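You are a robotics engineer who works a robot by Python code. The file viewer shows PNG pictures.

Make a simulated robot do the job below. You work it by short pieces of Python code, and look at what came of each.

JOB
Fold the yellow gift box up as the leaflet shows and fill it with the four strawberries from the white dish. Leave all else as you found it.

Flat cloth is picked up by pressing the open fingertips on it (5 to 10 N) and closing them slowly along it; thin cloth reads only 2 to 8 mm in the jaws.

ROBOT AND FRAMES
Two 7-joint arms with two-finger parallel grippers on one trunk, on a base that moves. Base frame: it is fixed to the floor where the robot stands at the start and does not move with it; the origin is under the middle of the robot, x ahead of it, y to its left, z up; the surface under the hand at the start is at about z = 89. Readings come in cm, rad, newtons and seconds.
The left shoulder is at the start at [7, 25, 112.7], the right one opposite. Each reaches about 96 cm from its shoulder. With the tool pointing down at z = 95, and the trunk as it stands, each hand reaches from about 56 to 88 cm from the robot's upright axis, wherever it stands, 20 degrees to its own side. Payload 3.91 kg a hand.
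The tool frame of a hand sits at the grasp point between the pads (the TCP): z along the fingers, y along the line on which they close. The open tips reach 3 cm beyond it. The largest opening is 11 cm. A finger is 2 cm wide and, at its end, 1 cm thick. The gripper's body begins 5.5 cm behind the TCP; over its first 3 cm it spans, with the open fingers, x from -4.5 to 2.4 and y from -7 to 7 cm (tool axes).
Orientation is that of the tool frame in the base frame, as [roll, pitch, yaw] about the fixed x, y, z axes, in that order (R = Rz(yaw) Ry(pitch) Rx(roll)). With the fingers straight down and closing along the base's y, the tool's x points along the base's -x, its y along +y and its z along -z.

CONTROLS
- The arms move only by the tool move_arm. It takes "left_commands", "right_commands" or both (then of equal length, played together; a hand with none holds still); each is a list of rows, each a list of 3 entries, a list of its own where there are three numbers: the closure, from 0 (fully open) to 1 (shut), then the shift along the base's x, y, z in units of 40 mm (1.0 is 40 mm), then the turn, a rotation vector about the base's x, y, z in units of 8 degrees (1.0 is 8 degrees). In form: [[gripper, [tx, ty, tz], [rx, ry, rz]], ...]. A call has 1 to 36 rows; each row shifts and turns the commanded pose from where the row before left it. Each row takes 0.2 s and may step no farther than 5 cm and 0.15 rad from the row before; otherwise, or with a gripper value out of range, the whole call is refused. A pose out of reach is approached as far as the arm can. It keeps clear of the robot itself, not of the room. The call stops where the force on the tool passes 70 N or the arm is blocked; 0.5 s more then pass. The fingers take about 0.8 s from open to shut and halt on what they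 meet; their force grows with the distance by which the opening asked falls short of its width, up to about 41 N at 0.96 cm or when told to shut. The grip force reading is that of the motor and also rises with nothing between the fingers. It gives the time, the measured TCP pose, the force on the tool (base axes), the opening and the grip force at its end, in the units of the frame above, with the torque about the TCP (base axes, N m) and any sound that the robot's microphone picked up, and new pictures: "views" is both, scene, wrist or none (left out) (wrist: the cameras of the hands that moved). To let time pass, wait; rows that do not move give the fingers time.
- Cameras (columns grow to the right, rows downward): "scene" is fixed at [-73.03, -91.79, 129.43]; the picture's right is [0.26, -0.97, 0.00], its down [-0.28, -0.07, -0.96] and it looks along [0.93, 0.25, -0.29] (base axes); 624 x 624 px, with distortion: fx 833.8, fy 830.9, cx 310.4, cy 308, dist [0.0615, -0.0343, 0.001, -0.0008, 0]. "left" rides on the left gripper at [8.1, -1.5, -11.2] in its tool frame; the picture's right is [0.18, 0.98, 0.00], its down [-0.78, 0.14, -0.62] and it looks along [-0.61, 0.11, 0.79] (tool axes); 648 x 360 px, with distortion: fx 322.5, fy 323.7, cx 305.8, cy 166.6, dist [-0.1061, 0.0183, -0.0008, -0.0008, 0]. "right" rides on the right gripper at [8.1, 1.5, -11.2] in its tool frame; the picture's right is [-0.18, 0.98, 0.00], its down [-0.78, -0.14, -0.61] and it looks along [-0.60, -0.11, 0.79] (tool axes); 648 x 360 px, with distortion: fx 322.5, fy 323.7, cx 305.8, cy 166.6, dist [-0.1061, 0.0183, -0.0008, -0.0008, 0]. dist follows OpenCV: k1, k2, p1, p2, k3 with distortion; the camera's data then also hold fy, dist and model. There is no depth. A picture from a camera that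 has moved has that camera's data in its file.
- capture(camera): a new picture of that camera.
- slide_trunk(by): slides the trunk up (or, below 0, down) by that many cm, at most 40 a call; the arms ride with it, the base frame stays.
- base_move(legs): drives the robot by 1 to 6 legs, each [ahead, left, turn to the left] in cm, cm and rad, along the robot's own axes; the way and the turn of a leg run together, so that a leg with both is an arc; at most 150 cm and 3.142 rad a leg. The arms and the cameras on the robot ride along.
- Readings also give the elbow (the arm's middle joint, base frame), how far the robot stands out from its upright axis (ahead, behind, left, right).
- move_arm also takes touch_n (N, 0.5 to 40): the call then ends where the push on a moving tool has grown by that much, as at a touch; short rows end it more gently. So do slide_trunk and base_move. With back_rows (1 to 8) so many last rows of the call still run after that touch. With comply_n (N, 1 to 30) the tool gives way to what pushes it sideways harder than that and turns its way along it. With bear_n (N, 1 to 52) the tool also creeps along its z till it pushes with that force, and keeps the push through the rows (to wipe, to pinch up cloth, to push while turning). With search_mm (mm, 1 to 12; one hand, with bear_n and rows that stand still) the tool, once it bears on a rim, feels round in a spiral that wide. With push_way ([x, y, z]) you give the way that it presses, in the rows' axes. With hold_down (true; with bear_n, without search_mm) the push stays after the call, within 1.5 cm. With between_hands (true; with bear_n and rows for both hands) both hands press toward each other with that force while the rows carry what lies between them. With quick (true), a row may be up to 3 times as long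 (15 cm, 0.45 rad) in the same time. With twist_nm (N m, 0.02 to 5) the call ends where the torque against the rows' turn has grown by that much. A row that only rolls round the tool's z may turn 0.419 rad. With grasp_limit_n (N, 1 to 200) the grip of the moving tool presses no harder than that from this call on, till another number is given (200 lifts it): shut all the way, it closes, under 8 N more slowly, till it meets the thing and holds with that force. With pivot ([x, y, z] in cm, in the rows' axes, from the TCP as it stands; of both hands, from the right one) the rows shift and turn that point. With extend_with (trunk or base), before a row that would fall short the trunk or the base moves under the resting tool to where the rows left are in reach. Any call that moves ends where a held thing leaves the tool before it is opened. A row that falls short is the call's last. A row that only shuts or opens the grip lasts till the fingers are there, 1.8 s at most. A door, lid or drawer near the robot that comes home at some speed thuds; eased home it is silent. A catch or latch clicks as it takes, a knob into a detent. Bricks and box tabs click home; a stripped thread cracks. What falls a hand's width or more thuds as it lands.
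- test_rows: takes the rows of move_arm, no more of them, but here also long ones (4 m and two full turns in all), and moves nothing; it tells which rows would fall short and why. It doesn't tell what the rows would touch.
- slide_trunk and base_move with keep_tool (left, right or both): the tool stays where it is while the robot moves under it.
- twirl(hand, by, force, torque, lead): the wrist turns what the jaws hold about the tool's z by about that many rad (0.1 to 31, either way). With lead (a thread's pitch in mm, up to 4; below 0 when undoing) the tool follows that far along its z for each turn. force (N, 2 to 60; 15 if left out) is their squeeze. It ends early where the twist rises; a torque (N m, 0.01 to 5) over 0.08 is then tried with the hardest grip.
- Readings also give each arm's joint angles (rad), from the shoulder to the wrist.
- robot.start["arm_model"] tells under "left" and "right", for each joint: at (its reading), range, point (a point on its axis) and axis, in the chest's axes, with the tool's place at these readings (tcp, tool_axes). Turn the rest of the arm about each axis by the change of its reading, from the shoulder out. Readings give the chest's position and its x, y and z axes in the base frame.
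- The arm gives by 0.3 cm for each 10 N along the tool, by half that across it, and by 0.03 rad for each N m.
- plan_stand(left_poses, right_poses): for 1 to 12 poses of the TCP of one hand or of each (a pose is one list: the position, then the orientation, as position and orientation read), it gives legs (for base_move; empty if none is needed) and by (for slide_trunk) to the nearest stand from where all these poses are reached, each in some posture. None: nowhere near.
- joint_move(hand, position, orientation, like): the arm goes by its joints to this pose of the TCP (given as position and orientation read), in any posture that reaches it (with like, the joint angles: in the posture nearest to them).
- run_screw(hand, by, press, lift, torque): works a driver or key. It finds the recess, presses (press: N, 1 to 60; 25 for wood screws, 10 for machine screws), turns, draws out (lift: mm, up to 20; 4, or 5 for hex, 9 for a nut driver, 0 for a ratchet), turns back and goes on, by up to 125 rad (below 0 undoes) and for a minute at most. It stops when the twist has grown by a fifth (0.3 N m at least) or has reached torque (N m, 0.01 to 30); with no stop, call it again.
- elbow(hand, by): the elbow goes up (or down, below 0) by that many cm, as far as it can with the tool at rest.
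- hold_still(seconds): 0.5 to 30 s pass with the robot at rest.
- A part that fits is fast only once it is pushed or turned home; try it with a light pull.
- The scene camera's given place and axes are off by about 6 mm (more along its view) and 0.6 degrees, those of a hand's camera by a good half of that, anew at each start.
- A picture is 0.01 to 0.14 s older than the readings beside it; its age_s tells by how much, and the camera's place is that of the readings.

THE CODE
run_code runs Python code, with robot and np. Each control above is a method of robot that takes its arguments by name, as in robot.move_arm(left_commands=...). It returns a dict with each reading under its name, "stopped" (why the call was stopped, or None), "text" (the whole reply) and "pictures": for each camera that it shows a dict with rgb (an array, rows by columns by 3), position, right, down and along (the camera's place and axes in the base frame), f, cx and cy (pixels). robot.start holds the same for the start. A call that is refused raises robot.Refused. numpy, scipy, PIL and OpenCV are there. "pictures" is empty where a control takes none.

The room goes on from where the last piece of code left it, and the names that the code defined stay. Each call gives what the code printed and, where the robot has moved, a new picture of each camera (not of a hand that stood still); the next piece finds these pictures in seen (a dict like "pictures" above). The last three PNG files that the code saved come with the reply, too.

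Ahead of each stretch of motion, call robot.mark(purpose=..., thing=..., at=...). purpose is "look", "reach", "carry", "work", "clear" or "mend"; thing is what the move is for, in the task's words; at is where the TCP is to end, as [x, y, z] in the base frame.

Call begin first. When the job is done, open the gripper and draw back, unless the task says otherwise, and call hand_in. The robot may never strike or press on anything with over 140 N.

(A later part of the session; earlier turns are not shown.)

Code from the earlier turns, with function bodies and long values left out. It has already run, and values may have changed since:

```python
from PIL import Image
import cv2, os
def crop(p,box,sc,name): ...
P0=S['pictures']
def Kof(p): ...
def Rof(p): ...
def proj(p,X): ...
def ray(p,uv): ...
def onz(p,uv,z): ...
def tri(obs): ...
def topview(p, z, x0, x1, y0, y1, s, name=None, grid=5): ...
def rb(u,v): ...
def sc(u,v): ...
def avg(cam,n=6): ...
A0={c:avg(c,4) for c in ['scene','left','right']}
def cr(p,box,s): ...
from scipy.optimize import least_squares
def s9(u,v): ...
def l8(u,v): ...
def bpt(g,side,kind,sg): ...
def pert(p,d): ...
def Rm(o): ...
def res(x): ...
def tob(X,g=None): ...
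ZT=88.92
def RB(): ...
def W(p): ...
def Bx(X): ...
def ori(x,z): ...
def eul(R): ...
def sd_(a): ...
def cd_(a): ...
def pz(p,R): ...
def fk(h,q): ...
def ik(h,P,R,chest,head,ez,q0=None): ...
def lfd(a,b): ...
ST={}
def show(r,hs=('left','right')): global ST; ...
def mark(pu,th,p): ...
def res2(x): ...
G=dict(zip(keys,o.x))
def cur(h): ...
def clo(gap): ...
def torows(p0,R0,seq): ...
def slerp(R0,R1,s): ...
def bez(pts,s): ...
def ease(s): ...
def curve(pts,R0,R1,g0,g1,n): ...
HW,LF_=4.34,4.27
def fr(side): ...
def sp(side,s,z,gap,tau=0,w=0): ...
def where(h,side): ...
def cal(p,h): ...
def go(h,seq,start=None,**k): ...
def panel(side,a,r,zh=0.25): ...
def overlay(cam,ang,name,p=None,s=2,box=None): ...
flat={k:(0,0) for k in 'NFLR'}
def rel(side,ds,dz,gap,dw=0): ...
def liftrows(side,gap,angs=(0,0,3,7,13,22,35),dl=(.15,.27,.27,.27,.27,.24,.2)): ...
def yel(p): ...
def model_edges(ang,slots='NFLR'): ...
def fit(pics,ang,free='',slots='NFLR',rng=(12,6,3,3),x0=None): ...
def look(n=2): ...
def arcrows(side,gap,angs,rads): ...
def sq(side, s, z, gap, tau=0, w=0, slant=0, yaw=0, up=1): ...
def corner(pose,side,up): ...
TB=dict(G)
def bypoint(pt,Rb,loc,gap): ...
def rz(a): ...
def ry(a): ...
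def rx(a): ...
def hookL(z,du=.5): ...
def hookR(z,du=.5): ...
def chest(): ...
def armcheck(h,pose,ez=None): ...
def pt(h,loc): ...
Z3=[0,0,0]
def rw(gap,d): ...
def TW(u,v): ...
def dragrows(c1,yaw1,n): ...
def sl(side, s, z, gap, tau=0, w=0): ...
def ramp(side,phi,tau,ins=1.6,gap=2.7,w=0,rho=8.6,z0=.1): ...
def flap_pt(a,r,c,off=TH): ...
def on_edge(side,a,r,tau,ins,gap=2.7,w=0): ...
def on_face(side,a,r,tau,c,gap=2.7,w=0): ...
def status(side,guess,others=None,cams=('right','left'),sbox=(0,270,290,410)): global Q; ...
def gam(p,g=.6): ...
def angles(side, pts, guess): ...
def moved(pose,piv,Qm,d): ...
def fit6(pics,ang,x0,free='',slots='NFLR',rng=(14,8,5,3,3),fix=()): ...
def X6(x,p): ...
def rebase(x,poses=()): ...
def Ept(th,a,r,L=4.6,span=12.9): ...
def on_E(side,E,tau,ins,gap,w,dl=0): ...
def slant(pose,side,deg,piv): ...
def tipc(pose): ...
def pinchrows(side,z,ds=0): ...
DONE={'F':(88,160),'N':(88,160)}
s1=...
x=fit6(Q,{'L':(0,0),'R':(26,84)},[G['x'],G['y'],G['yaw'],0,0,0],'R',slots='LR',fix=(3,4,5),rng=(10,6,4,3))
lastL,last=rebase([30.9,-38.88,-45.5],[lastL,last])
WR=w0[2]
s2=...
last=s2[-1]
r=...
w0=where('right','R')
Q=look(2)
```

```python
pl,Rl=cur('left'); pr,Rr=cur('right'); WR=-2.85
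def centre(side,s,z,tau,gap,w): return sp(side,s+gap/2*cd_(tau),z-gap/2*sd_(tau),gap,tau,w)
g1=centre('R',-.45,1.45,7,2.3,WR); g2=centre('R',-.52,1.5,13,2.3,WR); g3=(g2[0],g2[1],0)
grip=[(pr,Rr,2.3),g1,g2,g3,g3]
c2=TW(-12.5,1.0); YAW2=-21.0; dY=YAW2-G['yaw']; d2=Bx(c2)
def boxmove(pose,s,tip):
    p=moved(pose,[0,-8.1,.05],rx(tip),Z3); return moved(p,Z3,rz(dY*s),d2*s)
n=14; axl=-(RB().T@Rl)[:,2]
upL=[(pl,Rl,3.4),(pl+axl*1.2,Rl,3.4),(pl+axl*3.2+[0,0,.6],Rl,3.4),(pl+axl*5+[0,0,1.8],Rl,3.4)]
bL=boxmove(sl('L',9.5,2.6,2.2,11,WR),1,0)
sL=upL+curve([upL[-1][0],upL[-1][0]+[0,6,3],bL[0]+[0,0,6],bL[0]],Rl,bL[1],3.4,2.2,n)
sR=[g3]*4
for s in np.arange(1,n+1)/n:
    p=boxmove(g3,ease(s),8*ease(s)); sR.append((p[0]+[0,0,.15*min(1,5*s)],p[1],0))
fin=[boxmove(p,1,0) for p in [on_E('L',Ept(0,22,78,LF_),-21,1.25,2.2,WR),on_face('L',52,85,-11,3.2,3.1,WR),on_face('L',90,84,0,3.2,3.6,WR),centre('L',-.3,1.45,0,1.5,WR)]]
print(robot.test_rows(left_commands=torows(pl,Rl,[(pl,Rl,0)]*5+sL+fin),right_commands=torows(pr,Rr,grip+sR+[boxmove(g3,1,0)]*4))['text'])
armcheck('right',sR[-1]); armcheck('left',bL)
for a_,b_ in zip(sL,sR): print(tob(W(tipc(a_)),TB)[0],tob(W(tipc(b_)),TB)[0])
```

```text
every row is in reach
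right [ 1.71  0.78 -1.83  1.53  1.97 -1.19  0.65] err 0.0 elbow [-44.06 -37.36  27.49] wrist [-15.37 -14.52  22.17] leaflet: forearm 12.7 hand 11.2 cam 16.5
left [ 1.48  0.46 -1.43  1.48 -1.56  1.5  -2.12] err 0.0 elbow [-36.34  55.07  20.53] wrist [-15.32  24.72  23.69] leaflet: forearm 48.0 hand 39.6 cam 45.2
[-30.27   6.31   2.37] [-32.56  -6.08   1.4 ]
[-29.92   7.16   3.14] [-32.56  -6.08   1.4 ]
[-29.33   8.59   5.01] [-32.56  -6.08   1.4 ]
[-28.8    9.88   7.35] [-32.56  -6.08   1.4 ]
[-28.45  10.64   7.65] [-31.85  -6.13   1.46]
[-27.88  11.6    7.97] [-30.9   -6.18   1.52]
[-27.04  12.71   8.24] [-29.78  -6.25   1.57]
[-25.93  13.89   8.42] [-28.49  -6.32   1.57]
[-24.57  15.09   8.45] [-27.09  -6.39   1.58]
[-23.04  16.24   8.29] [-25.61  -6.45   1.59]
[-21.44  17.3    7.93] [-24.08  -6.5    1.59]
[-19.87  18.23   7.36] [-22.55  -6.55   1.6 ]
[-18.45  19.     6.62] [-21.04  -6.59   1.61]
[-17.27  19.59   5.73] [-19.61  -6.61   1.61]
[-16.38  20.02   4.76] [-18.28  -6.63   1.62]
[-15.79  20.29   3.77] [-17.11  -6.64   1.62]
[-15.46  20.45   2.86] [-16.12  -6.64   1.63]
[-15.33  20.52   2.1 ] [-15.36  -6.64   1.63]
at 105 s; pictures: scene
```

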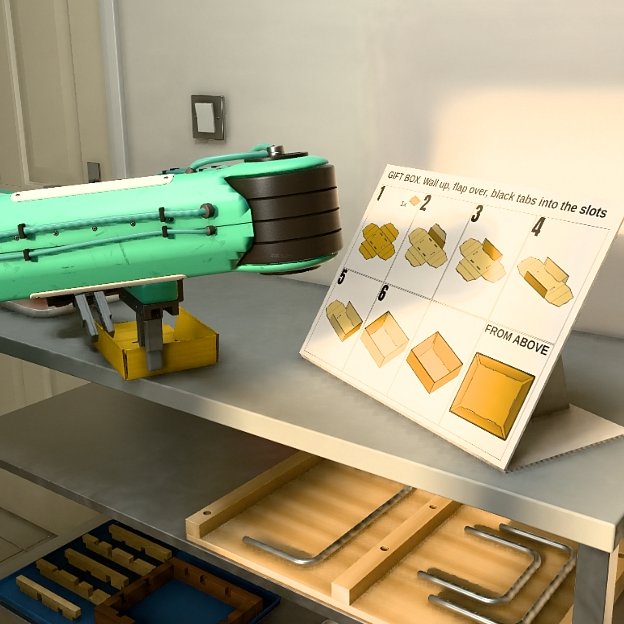

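```python
mark('reach','right wall of the gift box (to hold it)',g3[0])
r=go('right',grip,grasp_limit_n=16); where('right','R')
if 1.0<ST['right_finger_gap']<1.9:
    mark('carry','gift box (back onto the table, last flap raised)',sR[-1][0])
    r=robot.move_arm(left_commands=torows(pl,Rl,sL),right_commands=torows(*g3[:2],sR)); show(r)
    lastR=sR[-1]; last=sL[-1]
    lastR,last=rebase([c2[0],c2[1],YAW2],[lastR,last])
    Q=look(2)
    x=fit6(Q,{'L':(0,0)},[c2[0],c2[1],YAW2,.9,0,6],slots='L',rng=(20,12,6,4,3))
    for p in ([-2.8,16.56,.28],[-6.39,-7.95,.28],[6.39,-7.95,.28]): print(p,Bx(X6(x,p)))
    where('left','L')
```

```text
t 108.0 stopped None
  left B [-5.98  7.11  4.41] F [-0.84 -0.71  0.7 ] T [ 0.   -0.1  -0.03] gap 1.25 grip 13.4 elb [-33.23  47.46  20.63]
  right B [-2.7  -8.18  4.44] F [-0.01  0.99 -0.7 ] T [ 0.   -0.01 -0.03] gap 1.31 grip 12.9 elb [ -4.06 -49.32  25.95]
  >> right joints allow a turn about the tool's z of: [1.396, -4.538]
  outer pad edge s,z,w [ 0.22  1.37 -2.7 ] inner [-1.06  1.65] tau 12.52
t 113.0 stopped None
  left B [ 1.59 24.56  5.09] F [-0.77 -1.07 -0.3 ] T [0.04 0.   0.  ] gap 2.12 grip 0.1 elb [-32.24  46.78  26.78]
  right B [13.73 -2.05  4.58] F [-1.42  0.27  3.1 ] T [-0.01  0.01 -0.02] gap 1.22 grip 13.8 elb [  0.1  -41.18  24.49]
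  >> left joints allow a turn about the tool's z of: [0.873, -5.411]
  >> right joints allow a turn about the tool's z of: [2.618, -3.665]
fit6 [ 43.35 -42.33 -25.45   0.39  -1.     5.07] n {'left': 27, 'right': 34, 'scene': 32} med 0.64
[-2.8, 16.56, 0.28] [-3.07 16.35  2.08]
[-6.39, -7.95, 0.28] [-8.5  -7.71 -0.14]
[6.39, -7.95, 0.28] [ 4.24 -8.7   0.08]
  outer pad edge s,z,w [12.69  1.94 -2.74] inner [10.61  2.34] tau 10.86
at 113 s; pictures: scene, right, left
```

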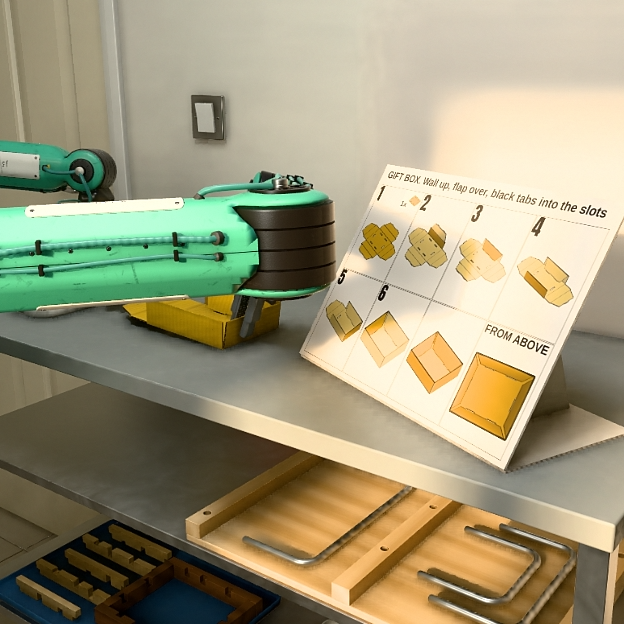

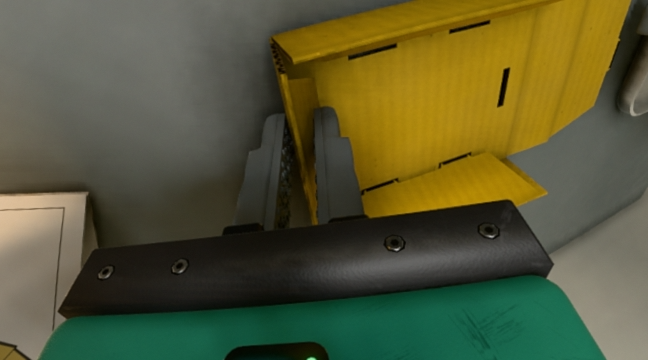

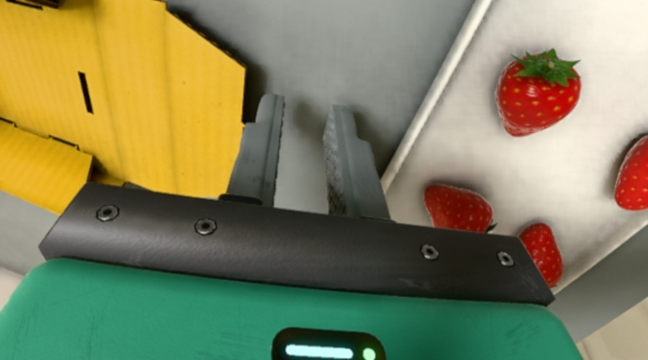

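```python
A_,B_=G['A'],G['B']
pts=[('right',[0,B_-1.63,.28],(503,87)),('right',[A_,B_+HW,.28],(545,143)),('right',[A_-2.21,B_+HW+LF_,.28],(594,107)),('right',[A_,B_,.28],(507,156)),('right',[-A_+1.75,-3.01,.28],(373,52)),('right',[-A_+1.75,3.01,.28],(470,26)),('right',[A_-1.75,-3.01,.28],(380,184)),('right',[A_-1.75,3.01,.28],(455,160)),
('left',[-A_+2.21,B_+HW+LF_,.28],(246,68)),('left',[-A_,B_+HW,.28],(165,3)),('left',[0,B_-1.63,.28],(86,92))]
def pnp(pts,x0):
    o=least_squares(lambda x:np.concatenate([proj(cal(Q[c],c),X6(x,p))[0]-uv for c,p,uv in pts]),x0); print(o.x,o.fun); return o.x
x=pnp(pts,x[:6])
x=fit6(Q,{'L':(0,0)},x,slots='L',rng=(4,3,3))
for p in ([-2.8,16.56,.28],[-6.39,-7.95,.28],[6.39,-7.95,.28]): print(p,Bx(X6(x,p)))
PS1=Q
crop(Q['right'],(230,0,648,240),3,'a.png'); crop(Q['left'],(0,0,400,240),3,'b.png')
```

```text
[ 44.51 -42.64 -21.14   0.41  -0.13   4.62] [ 0.81  1.58  1.97 -0.18 -1.06 -0.93 -1.91  2.2   0.06 -1.06  0.3   0.93 -0.6   0.49 -0.3  -1.11  0.12  1.01 -0.07 -2.72  1.07  1.07]
fit6 [ 44.57 -42.54 -20.48   0.1   -0.11   5.72] n {'left': 23, 'right': 35, 'scene': 30} med 0.45
[-2.8, 16.56, 0.28] [-3.26 16.38  2.03]
[-6.39, -7.95, 0.28] [-6.63 -8.04 -0.42]
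[6.39, -7.95, 0.28] [ 6.15 -7.93 -0.4 ]
at 113 s; pictures: a.png, b.png
```

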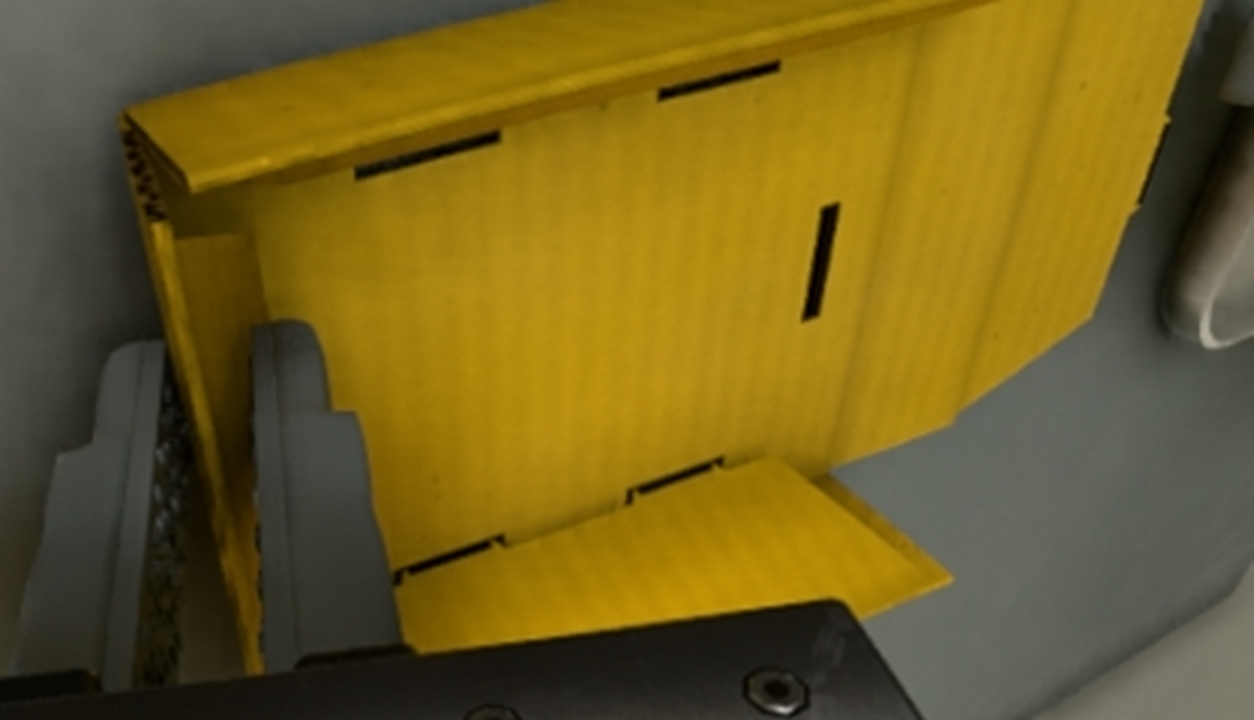

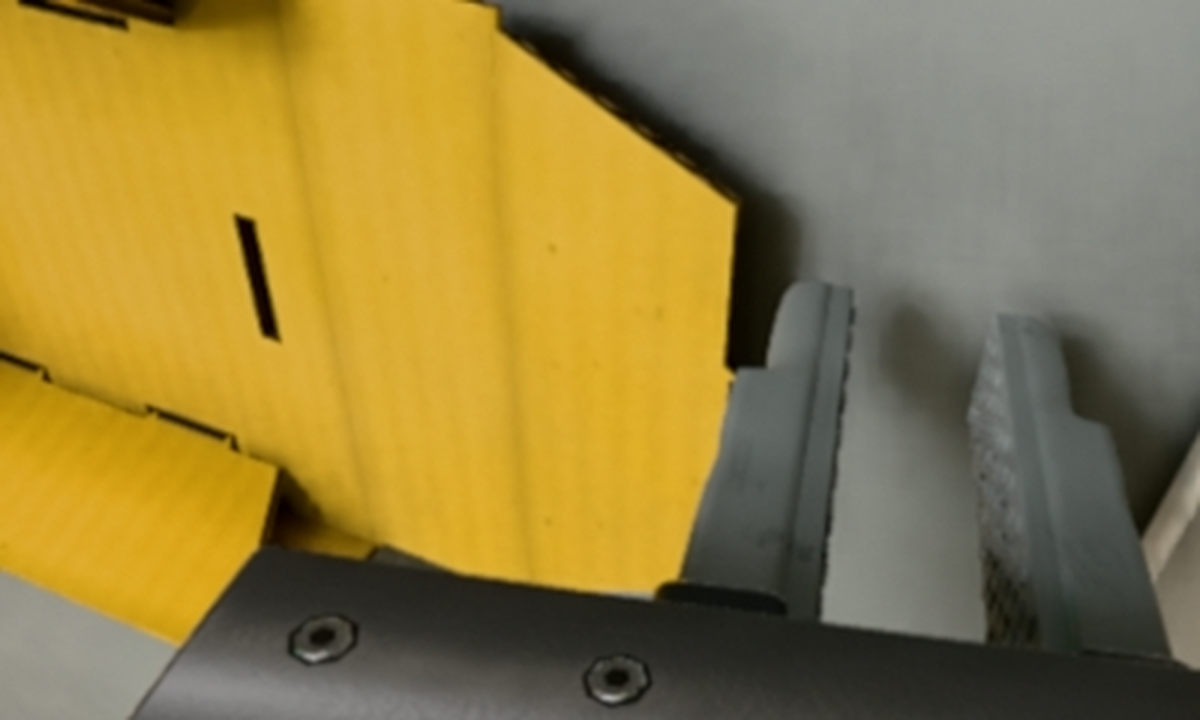

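```python
lastR,last=rebase([44.53,-42.6,-21.0],[lastR,last]); WL=-2.75
pl,Rl=cur('left'); b=sl('L',8.8,1.2,2.2,11,WL)
sL=curve([pl,pl+[0,0,-1],b[0]],Rl,b[1],2.2,2.2,3)
sR=[moved(lastR,[0,-8.1,.05],rx(k),Z3) for k in (.6,1.2,1.6)]
mark('reach','left short wall of the gift box',b[0])
r=robot.move_arm(left_commands=torows(pl,Rl,sL),right_commands=torows(*lastR[:2],sR)); lastR=sR[-1]
r=robot.move_arm(left_commands=[rel('L',-.13,0,2.2)]*9,touch_n=2.5); show(r); w0=where('left','L'); print('back at edge height',w0[0]-(ST['left_finger_gap']+1)*cd_(11)+.24)
Q=look(2)
x=fit6({k:Q[k] for k in ('left','right')},{'L':(0,0)},[G['x'],G['y'],G['yaw'],.7,0,6],slots='L',rng=(8,4,3,3),fix=(3,)); print(Bx(X6(x,[-2.8,16.56,.28])))
```

```text
t 116.0 stopped stopped in row 8 (left hand): the force on the tool changed by as much as was asked; the commanded pose now lies on the row's line, as far along as the tool got
  left B [-2.74 18.7   3.91] F [-0.39  1.57  0.3 ] T [ 0.04  0.01 -0.03] gap 2.12 grip 0.0 elb [-23.67  53.46  25.76]
  right B [-2.5  -8.94  4.51] F [ 0.01 -1.71  0.5 ] T [-0.04  0.03 -0.01] gap 1.22 grip 14.2 elb [-31.66 -39.48  23.96]
  >> left joints allow a turn about the tool's z of: [0.873, -5.411]
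  >> stopped in row 8 (left hand): the force on the tool changed by as much as was asked; the commanded pose now lies on the row's line, as far along as the tool got
  outer pad edge s,z,w [11.23  0.76 -2.74] inner [9.15 1.16] tau 10.75
back at edge height 8.407759277268681
fit6 [ 44.66 -42.78 -19.56   0.7    0.54   5.81] n {'left': 8, 'right': 35} med 0.56
[-3.01 16.25  2.68]
at 116 s; pictures: scene, left
```

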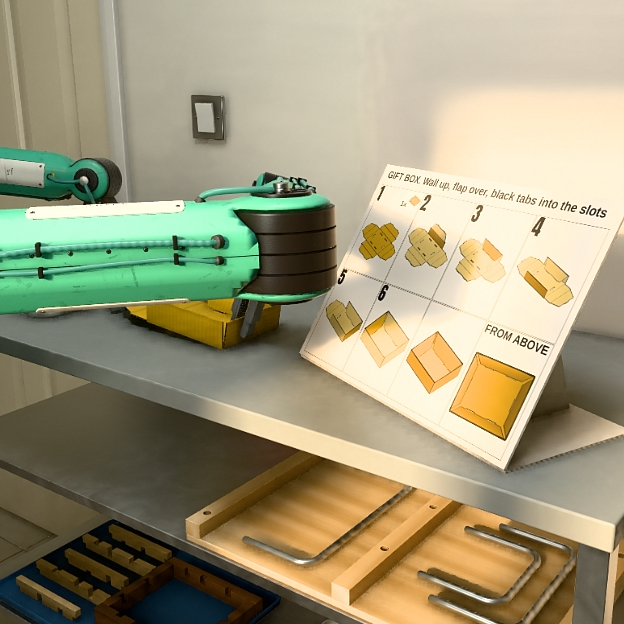

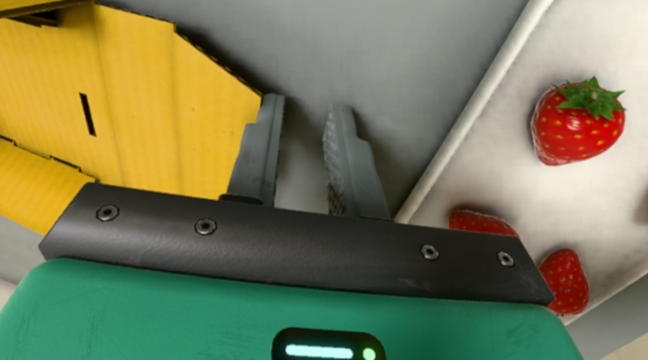

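```python
st=on_E('L',Ept(5.6,0,0,LF_,16),11,1.15,2.2,WL); print(st[0],cur('left')[0])
plan=[(5.6,.5,3,11,.2,0),(4.6,3.5,9,10,.3,2),(3,8,15,8,.35,5),(1,14,21,3,.35,8),(0,20,26,-3,.35,10),(0,23,32,-9,.35,10)]
sL=[on_E('L',Ept(th,a,r_,LF_,16),t,1.15,2.2,WL,dl) for th,a,r_,t,dl,k in plan]
sR=[moved(lastR,[0,-8.1,.05],rx(-k),[0,0,-.15*k/10]) for th,a,r_,t,dl,k in plan]
mark('work','left short wall of the gift box (wall up)',sL[-1][0])
r=robot.move_arm(left_commands=torows(*st[:2],sL),right_commands=torows(*lastR[:2],sR)); show(r); last=sL[-1]; lastR=sR[-1]; where('left','L')
Q=look(1)
x=fit6({k:Q[k] for k in ('left','right')},{'L':(30,16)},[G['x'],G['y'],G['yaw'],0,0,0],'L',slots='L',fix=(3,4,5),rng=(12,8,4,3))
overlay('right',{**DONE,'L':x[6:]},'a.png',Q['right']);overlay('left',{**DONE,'L':x[6:]},'b.png',Q['left'])
```

```text
[-2.75 18.88  3.9 ] [-2.74 18.7   3.91]
t 117.5 stopped None
  left B [-2.86 16.1   7.26] F [-0.07  8.54  5.  ] T [ 0.11  0.11 -0.08] gap 1.99 grip 0.1 elb [-21.74  44.99  30.8 ]
  right B [-2.41 -8.28  4.63] F [ 0.99 -7.87  4.6 ] T [-0.14 -0.08 -0.11] gap 1.22 grip 14.0 elb [-29.77 -37.53  25.98]
  >> left joints allow a turn about the tool's z of: [0.873, -5.236]
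  >> right joints allow a turn about the tool's z of: [2.269, -3.665]
  outer pad edge s,z,w [ 9.62  4.46 -2.87] inner [7.65 4.14] tau -9.2
fit6 [ 44.37 -42.7  -22.55  -0.07   0.    -0.    18.59  39.02] n {'left': 25, 'right': 20} med 0.46
at 117 s; pictures: scene, right, left, a.png, b.png
```

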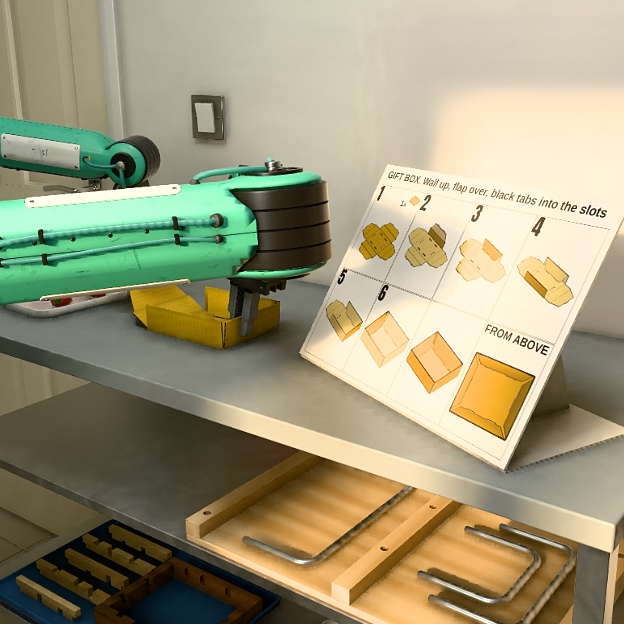

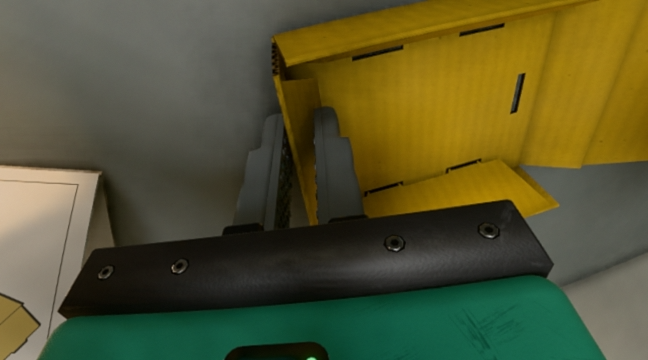

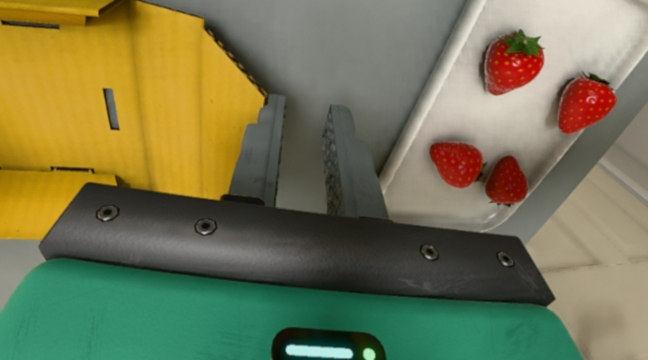

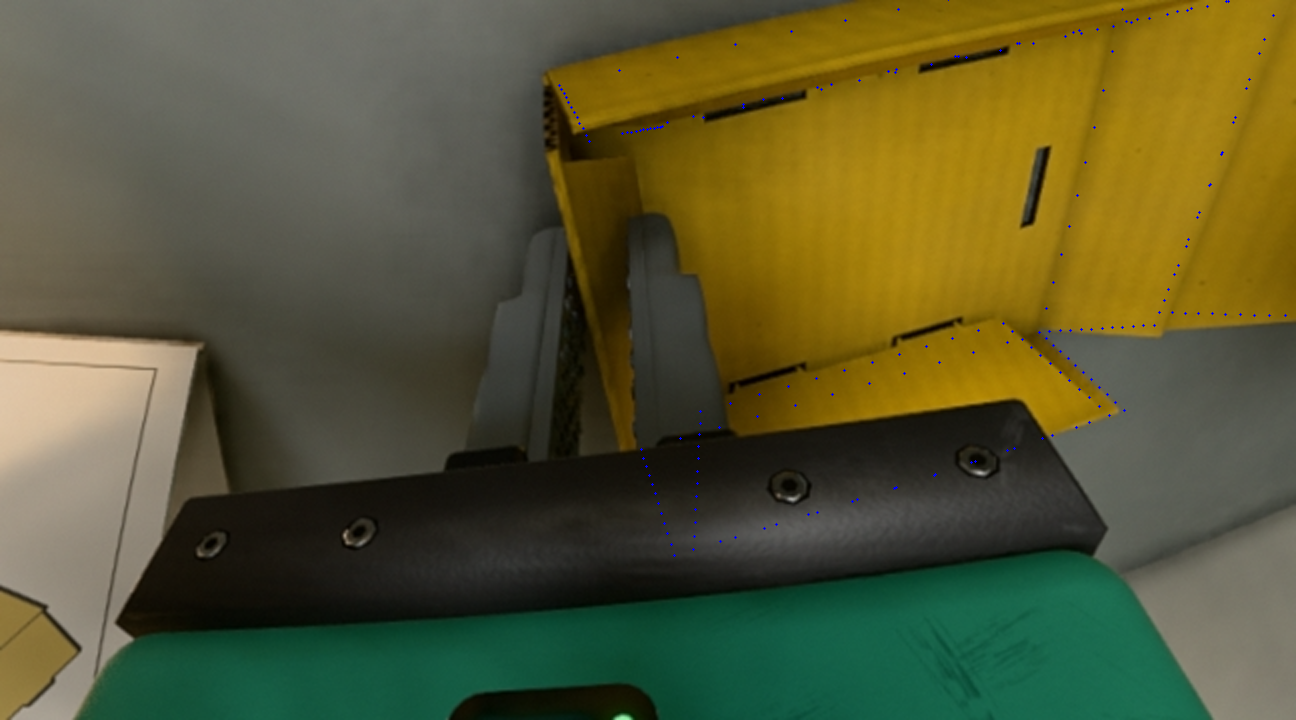

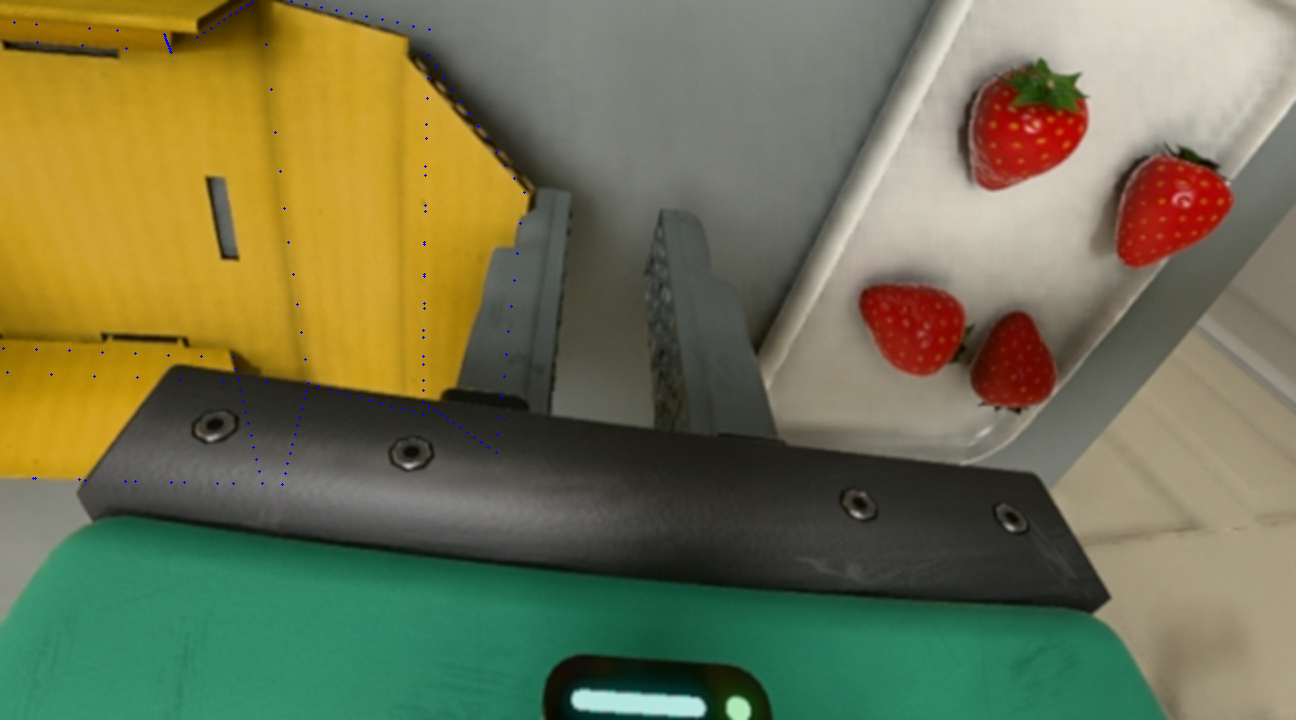

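```python
PS2=Q
lastR,last=rebase([44.45,-42.77,-21.3],[lastR,last]); WL=-2.8
angles('L',[('left','w',-1,(407,38)),('left','f',-1,(530,194)),('right','w',1,(1161,336))],(28,20))
s1=[on_E('L',Ept(0,a,r_,LF_),t,1.15,2.2,WL,.2) for a,r_,t in [(23,38,-17),(21,52,-21),(20,66,-21),(22,78,-20),(26,84,-19)]]
s2=[on_face('L',a,r_,t,3.25,g,WL) for a,r_,t,g in [(38,86,-15,2.6),(52,85,-10,3.1),(66,84,-4,3.6),(79,84,0,3.6),(90,84,0,3.6)]]
t=robot.test_rows(left_commands=torows(*last[:2],s1+s2+[centre('L',-.3,1.45,0,1.5,WL)]))['text']; print(t)
if 'every row' in t:
    mark('work','left short wall of the gift box (wall up)',s1[-1][0])
    r=go('left',s1,start=last); last=s1[-1]; where('left','L')
    Q=look(1)
    x=fit6({k:Q[k] for k in ('left','right')},{'L':(27,86)},[G['x'],G['y'],G['yaw'],0,0,0],'L',slots='L',fix=(3,4,5),rng=(8,4,3))
    overlay('right',{**DONE,'L':(27,86)},'a.png',Q['right']);overlay('left',{**DONE,'L':(27,86)},'b.png',Q['left'])
```

```text
[27.13 20.55] [ 0.89 -1.09  0.99  2.77 -2.3   1.23]
every row is in reach
t 118.8 stopped None
  left B [-3.04 11.56  8.51] F [0.66 1.33 0.5 ] T [ 0.06 -0.01 -0.01] gap 2.11 grip 0.0 elb [-21.46  37.64  31.65]
  right B [-2.46 -8.1   4.74] F [-0.49 -3.41  4.7 ] T [-0.12  0.04  0.12] gap 1.22 grip 13.7 elb [-29.56 -37.5   25.98]
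  >> left joints allow a turn about the tool's z of: [0.873, -5.236]
  outer pad edge s,z,w [ 5.59  6.03 -3.05] inner [3.6  5.33] tau -19.29
fit6 [ 44.51 -42.54 -21.44  -0.23   0.    -0.    24.87  89.53] n {'left': 27, 'right': 30} med 0.59
at 119 s; pictures: scene, left, a.png, b.png
```

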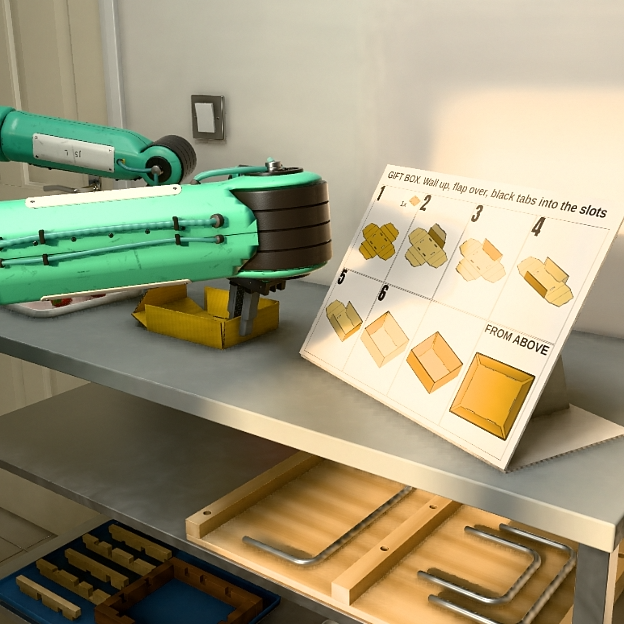

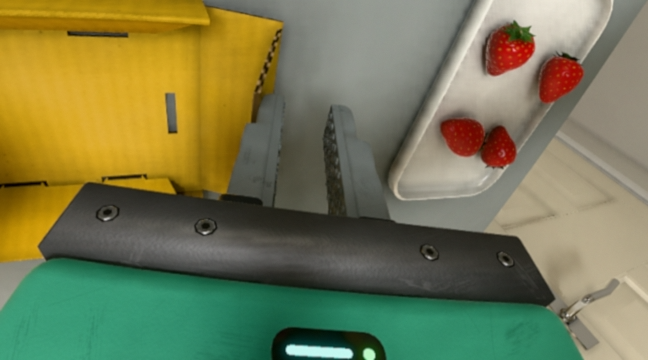

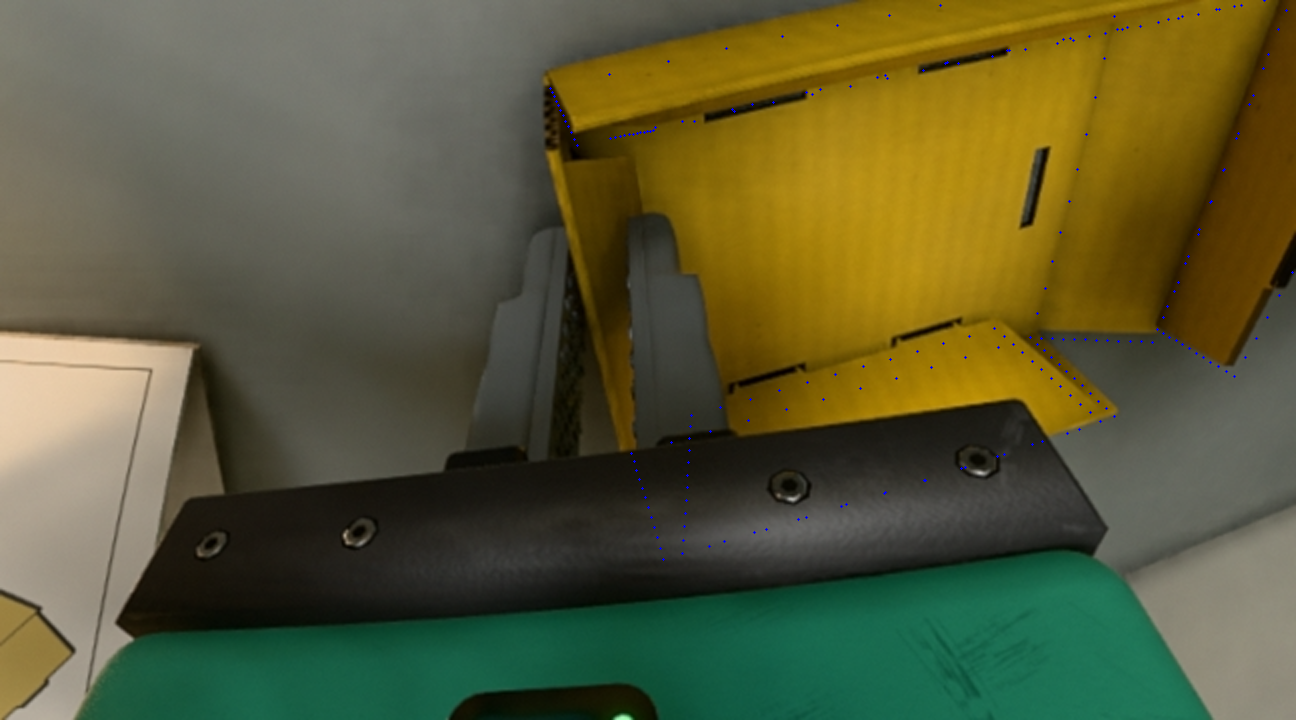

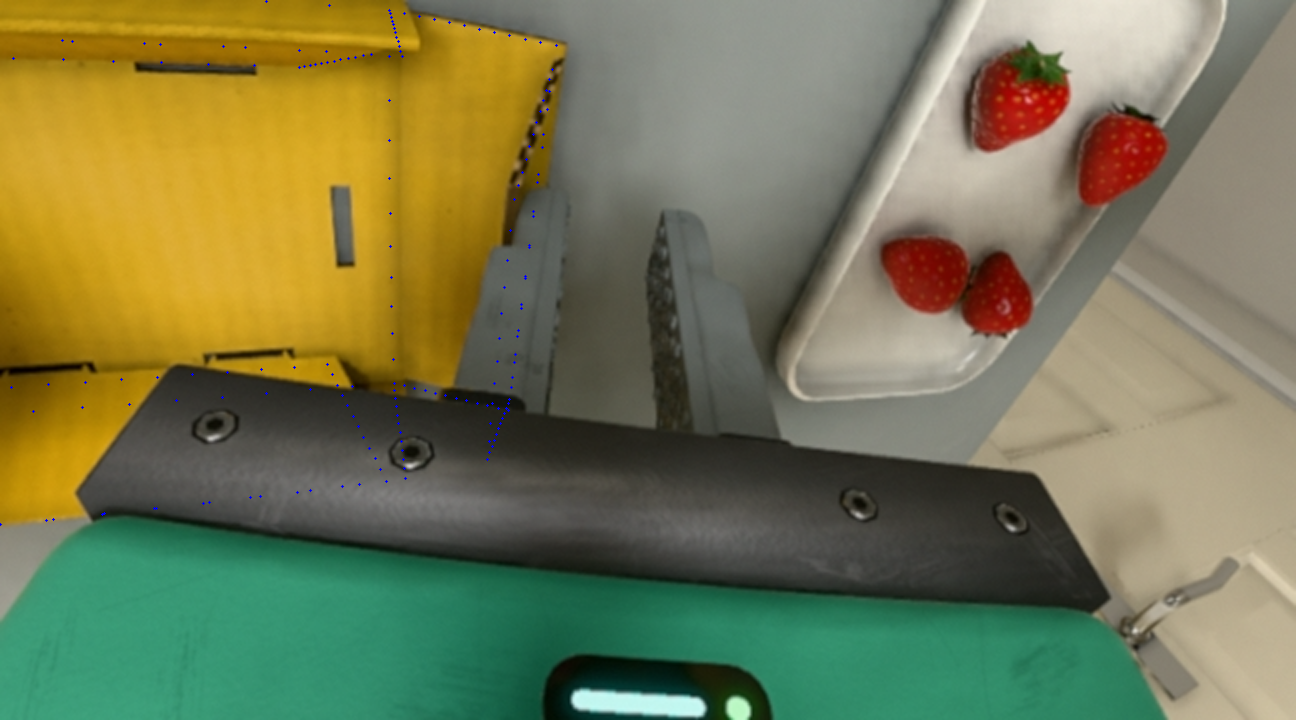

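```python
PS3=Q
lastR,last=rebase([44.51,-42.56,-21.3],[lastR,last]); w0=where('left','L'); WL=w0[2]
s2=[on_face('L',a,r_,t,3.25,g,WL) for a,r_,t,g in [(38,86,-15,2.6),(52,85,-10,3.1),(66,84,-4,3.6),(79,84,0,3.6),(90,84,0,3.6)]]
mark('work','left short wall of the gift box (wall up, flap over)',s2[-1][0])
r=go('left',s2); last=s2[-1]; w0=where('left','L')
Q=look(1); overlay('left',{**DONE,'L':(88,84)},'b.png',Q['left'])
```

```text
outer pad edge s,z,w [ 5.38  6.03 -3.03] inner [3.38 5.33] tau -19.29
t 120.3 stopped None
  left B [-2.81  7.51  7.97] F [0.41 0.59 1.8 ] T [-0.07 -0.03  0.03] gap 3.53 grip 0.0 elb [-21.11  40.13  29.24]
  right B [-2.35 -8.19  4.73] F [-0.59 -1.52  5.1 ] T [-0.08 -0.07  0.05] gap 1.22 grip 13.9 elb [-29.68 -37.37  25.92]
  >> left joints allow a turn about the tool's z of: [0.873, -5.411]
  outer pad edge s,z,w [ 1.31  4.96 -2.81] inner [-2.22  4.98] tau 0.38
at 120 s; pictures: scene, left, b.png
```

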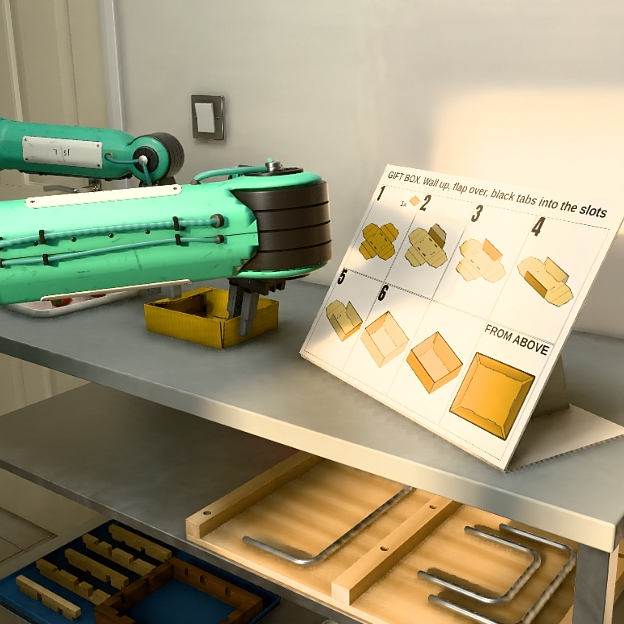

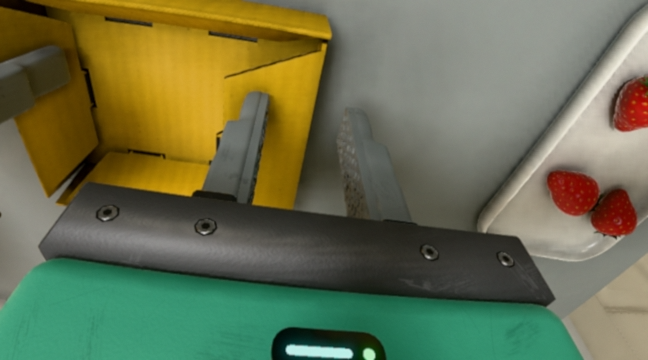

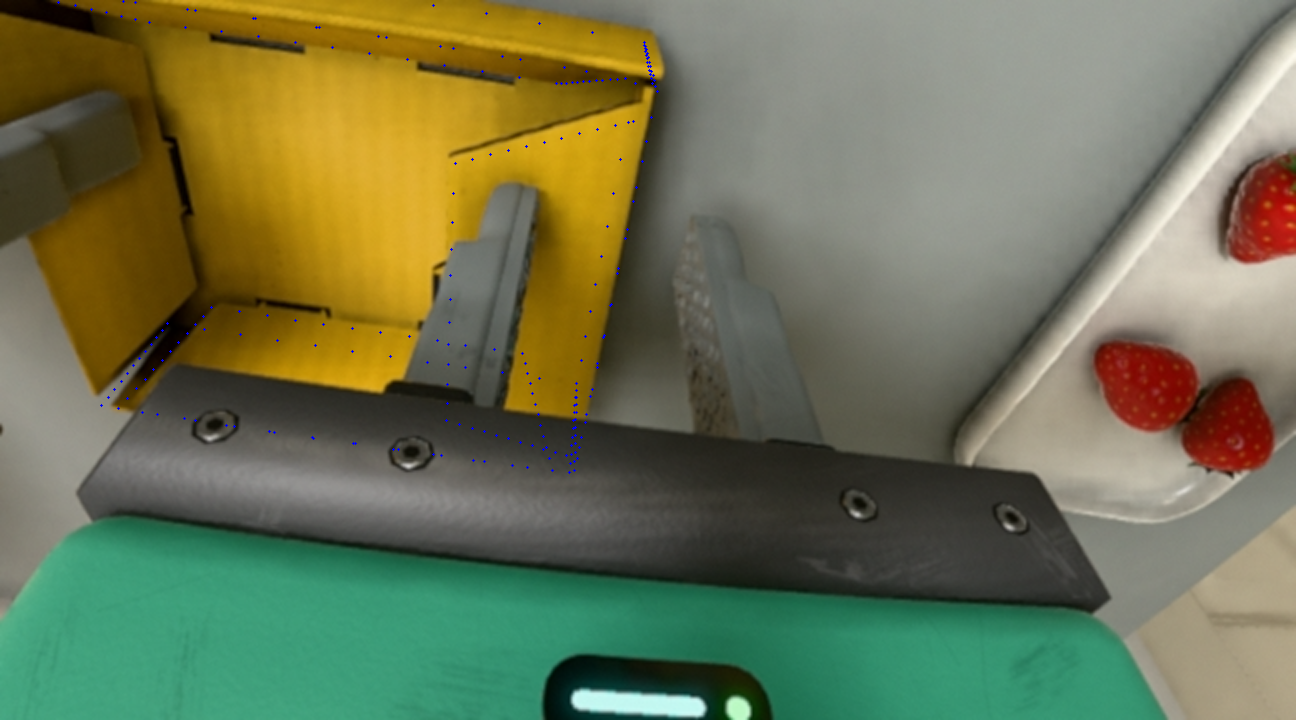

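```python
mark('work','tab of the left flap into its slot',cur('left')[0]+[0,0,-3.5])
r=robot.move_arm(left_commands=[rel('L',0,-.42,3.6)]*3+pinchrows('L',3.75,.17),touch_n=20); show(r); w0=where('left','L')
Q=look(2); crop(Q['right'],(230,0,648,240),3,'a.png'); crop(Q['left'],(0,0,400,240),3,'b.png')
```

```text
t 122.8 stopped None
  left B [-3.05  7.71  4.4 ] F [ 1.57 -1.    2.7 ] T [-0.16 -0.02  0.03] gap 1.57 grip 6.3 elb [-20.89  40.35  27.84]
  right B [-2.4  -8.11  4.77] F [-0.64 -0.57  4.5 ] T [0.01 0.01 0.03] gap 1.21 grip 13.5 elb [-29.68 -37.37  25.92]
  >> left joints allow a turn about the tool's z of: [0.873, -5.411]
  >> heard: click
  outer pad edge s,z,w [ 0.51  1.39 -3.03] inner [-1.06  1.41] tau 0.66
at 123 s; pictures: scene, left, a.png, b.png
```

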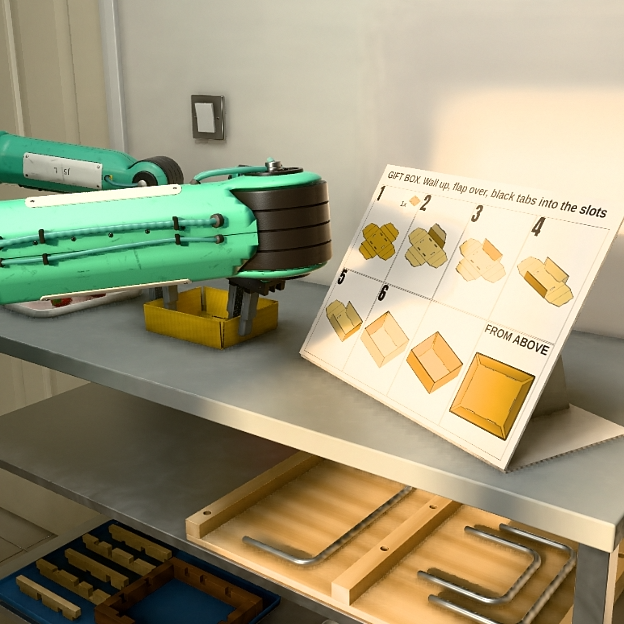

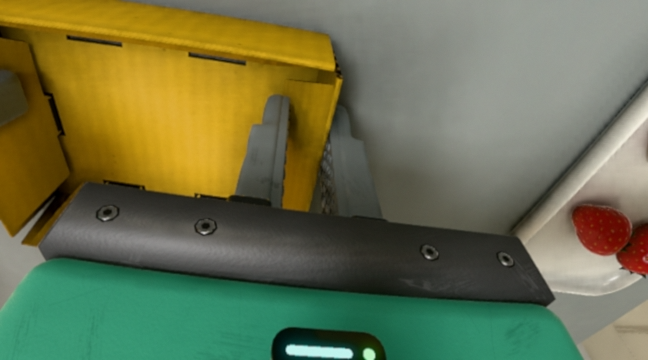

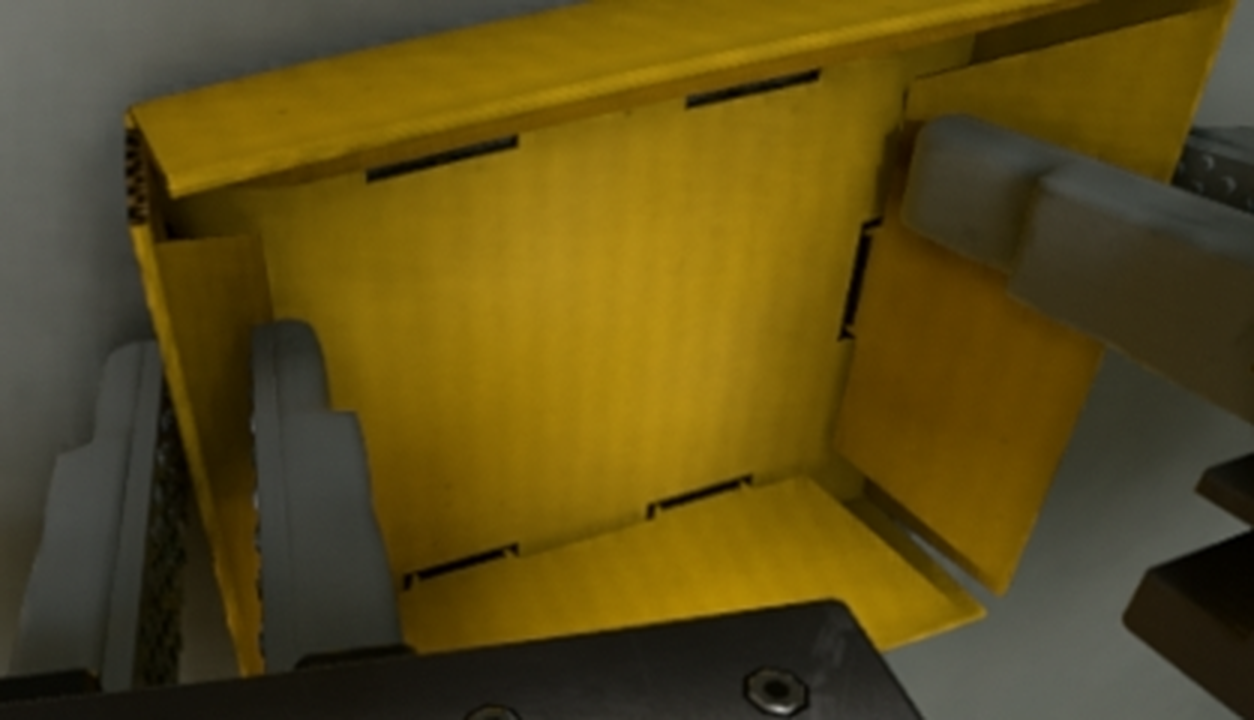

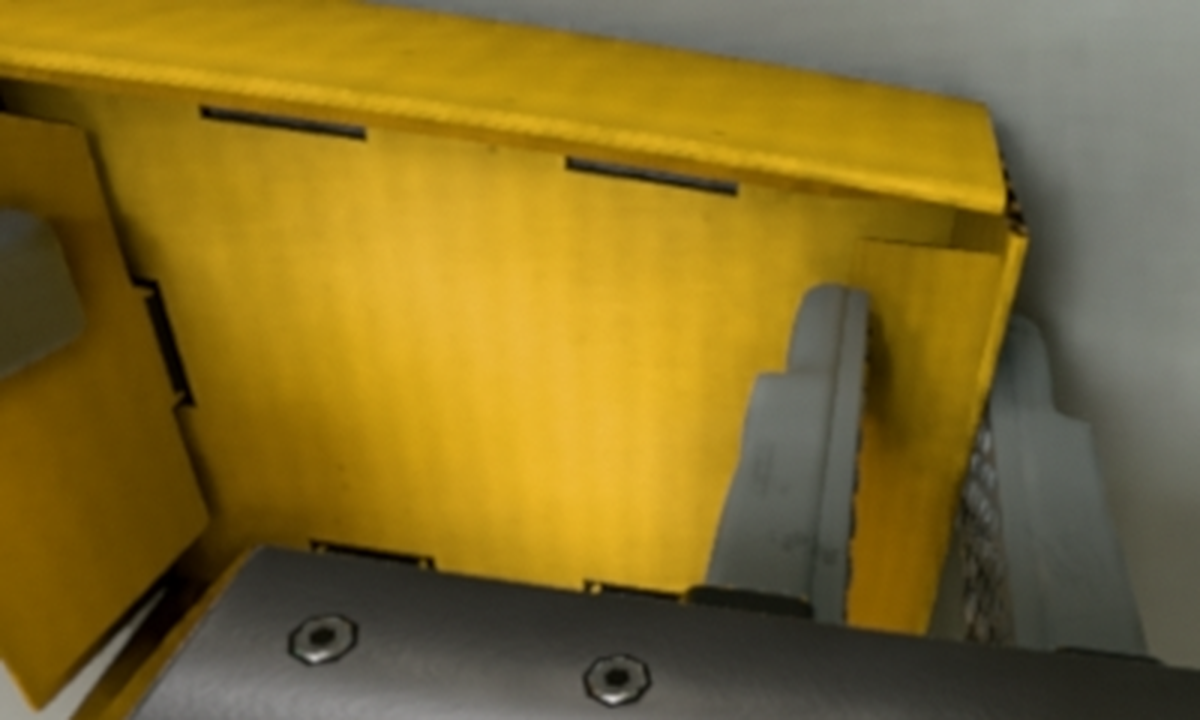

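```python
from scipy import ndimage as ndi
def red(p):
    f=p['rgb'].astype(float); m=(f[...,0]>1.9*f[...,1])&(f[...,0]>1.9*f[...,2])&(f[...,0]>60)&(f[...,1]<f[...,2]+35)
    return ndi.binary_fill_holes(ndi.binary_closing(m,iterations=2))
views=[cal(A0['left'],'left'),cal(PS2['left'],'left'),cal(PS3['left'],'left')]
cents={'A':[(214,28),(514,66),(510,51)],'B':[(296,96),(586,104),(560,79)],'C':[(237,151),(507,181),(499,148)],'D':[None,(457,164),(463,136)]}
scn={'A':sc(245,272),'B':sc(165,233),'C':sc(333,206),'D':sc(386,234)}
Cs=cal(A0['scene'],'scene'); POS={}
for k,v in cents.items():
    X,e=tri([(p,uv) for p,uv in zip(views,v) if uv]); POS[k]=Bx(X); print(k,Bx(X),e,proj(Cs,X)[0]-scn[k])
X,e=tri([(views[1],cents['D'][1]),(views[2],cents['D'][2]),(cal(P0['right'],'right'),(633,112))]); print('D',Bx(X),e); POS['D']=Bx(X)
def topB(p,z,u0=-18,u1=12,v0=20,v1=45,s=22):
    V,U=np.meshgrid(np.arange(v1,v0,-1/s),np.arange(u1,u0,-1/s))
    Xw=np.stack([U.ravel(),V.ravel(),np.full(U.size,z)],1)@RB().T+[G['x'],G['y'],ZT]
    uv=proj(p,Xw).astype(np.float32); im=cv2.remap(p['rgb'],uv[:,0].reshape(U.shape),uv[:,1].reshape(U.shape),cv2.INTER_CUBIC)
    for u in range(-15,u1+1,5):
        for v in range(-10,v1+1,5):
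            cv2.drawMarker(im,(int((v1-v)*s),int((u1-u)*s)),(0,0,255),cv2.MARKER_CROSS,7,1); cv2.putText(im,f'{u},{v}',(int((v1-v)*s)+3,int((u1-u)*s)-3),0,.35,(0,0,255),1)
    return im
Image.fromarray(np.hstack([topB(p,2.1) for p in views])).save('a.png')
```

```text
A [-6.44 29.44  1.98] [array([ 0.2, -0.3]), array([-0.3,  0.3]), array([0.2, 0.1])] [ 0.53 -0.55]
B [-5.   37.14  2.35] [array([-0.1,  0.1]), array([-0.3,  0.7]), array([ 0.3, -0.7])] [-0.31 -1.32]
C [ 2.73 35.42  1.83] [array([-0. ,  0.1]), array([0.1, 0.2]), array([-0.1, -0.2])] [-0.57  0.7 ]
D [ 1.19 29.35  1.91] [array([-0. , -0.4]), array([0. , 0.4])] [1.05 0.04]
D [ 1.47 29.76  1.46] [array([-0.2, -0.9]), array([-1.4,  0. ]), array([1.3, 0.7])]
at 123 s; pictures: a.png
```

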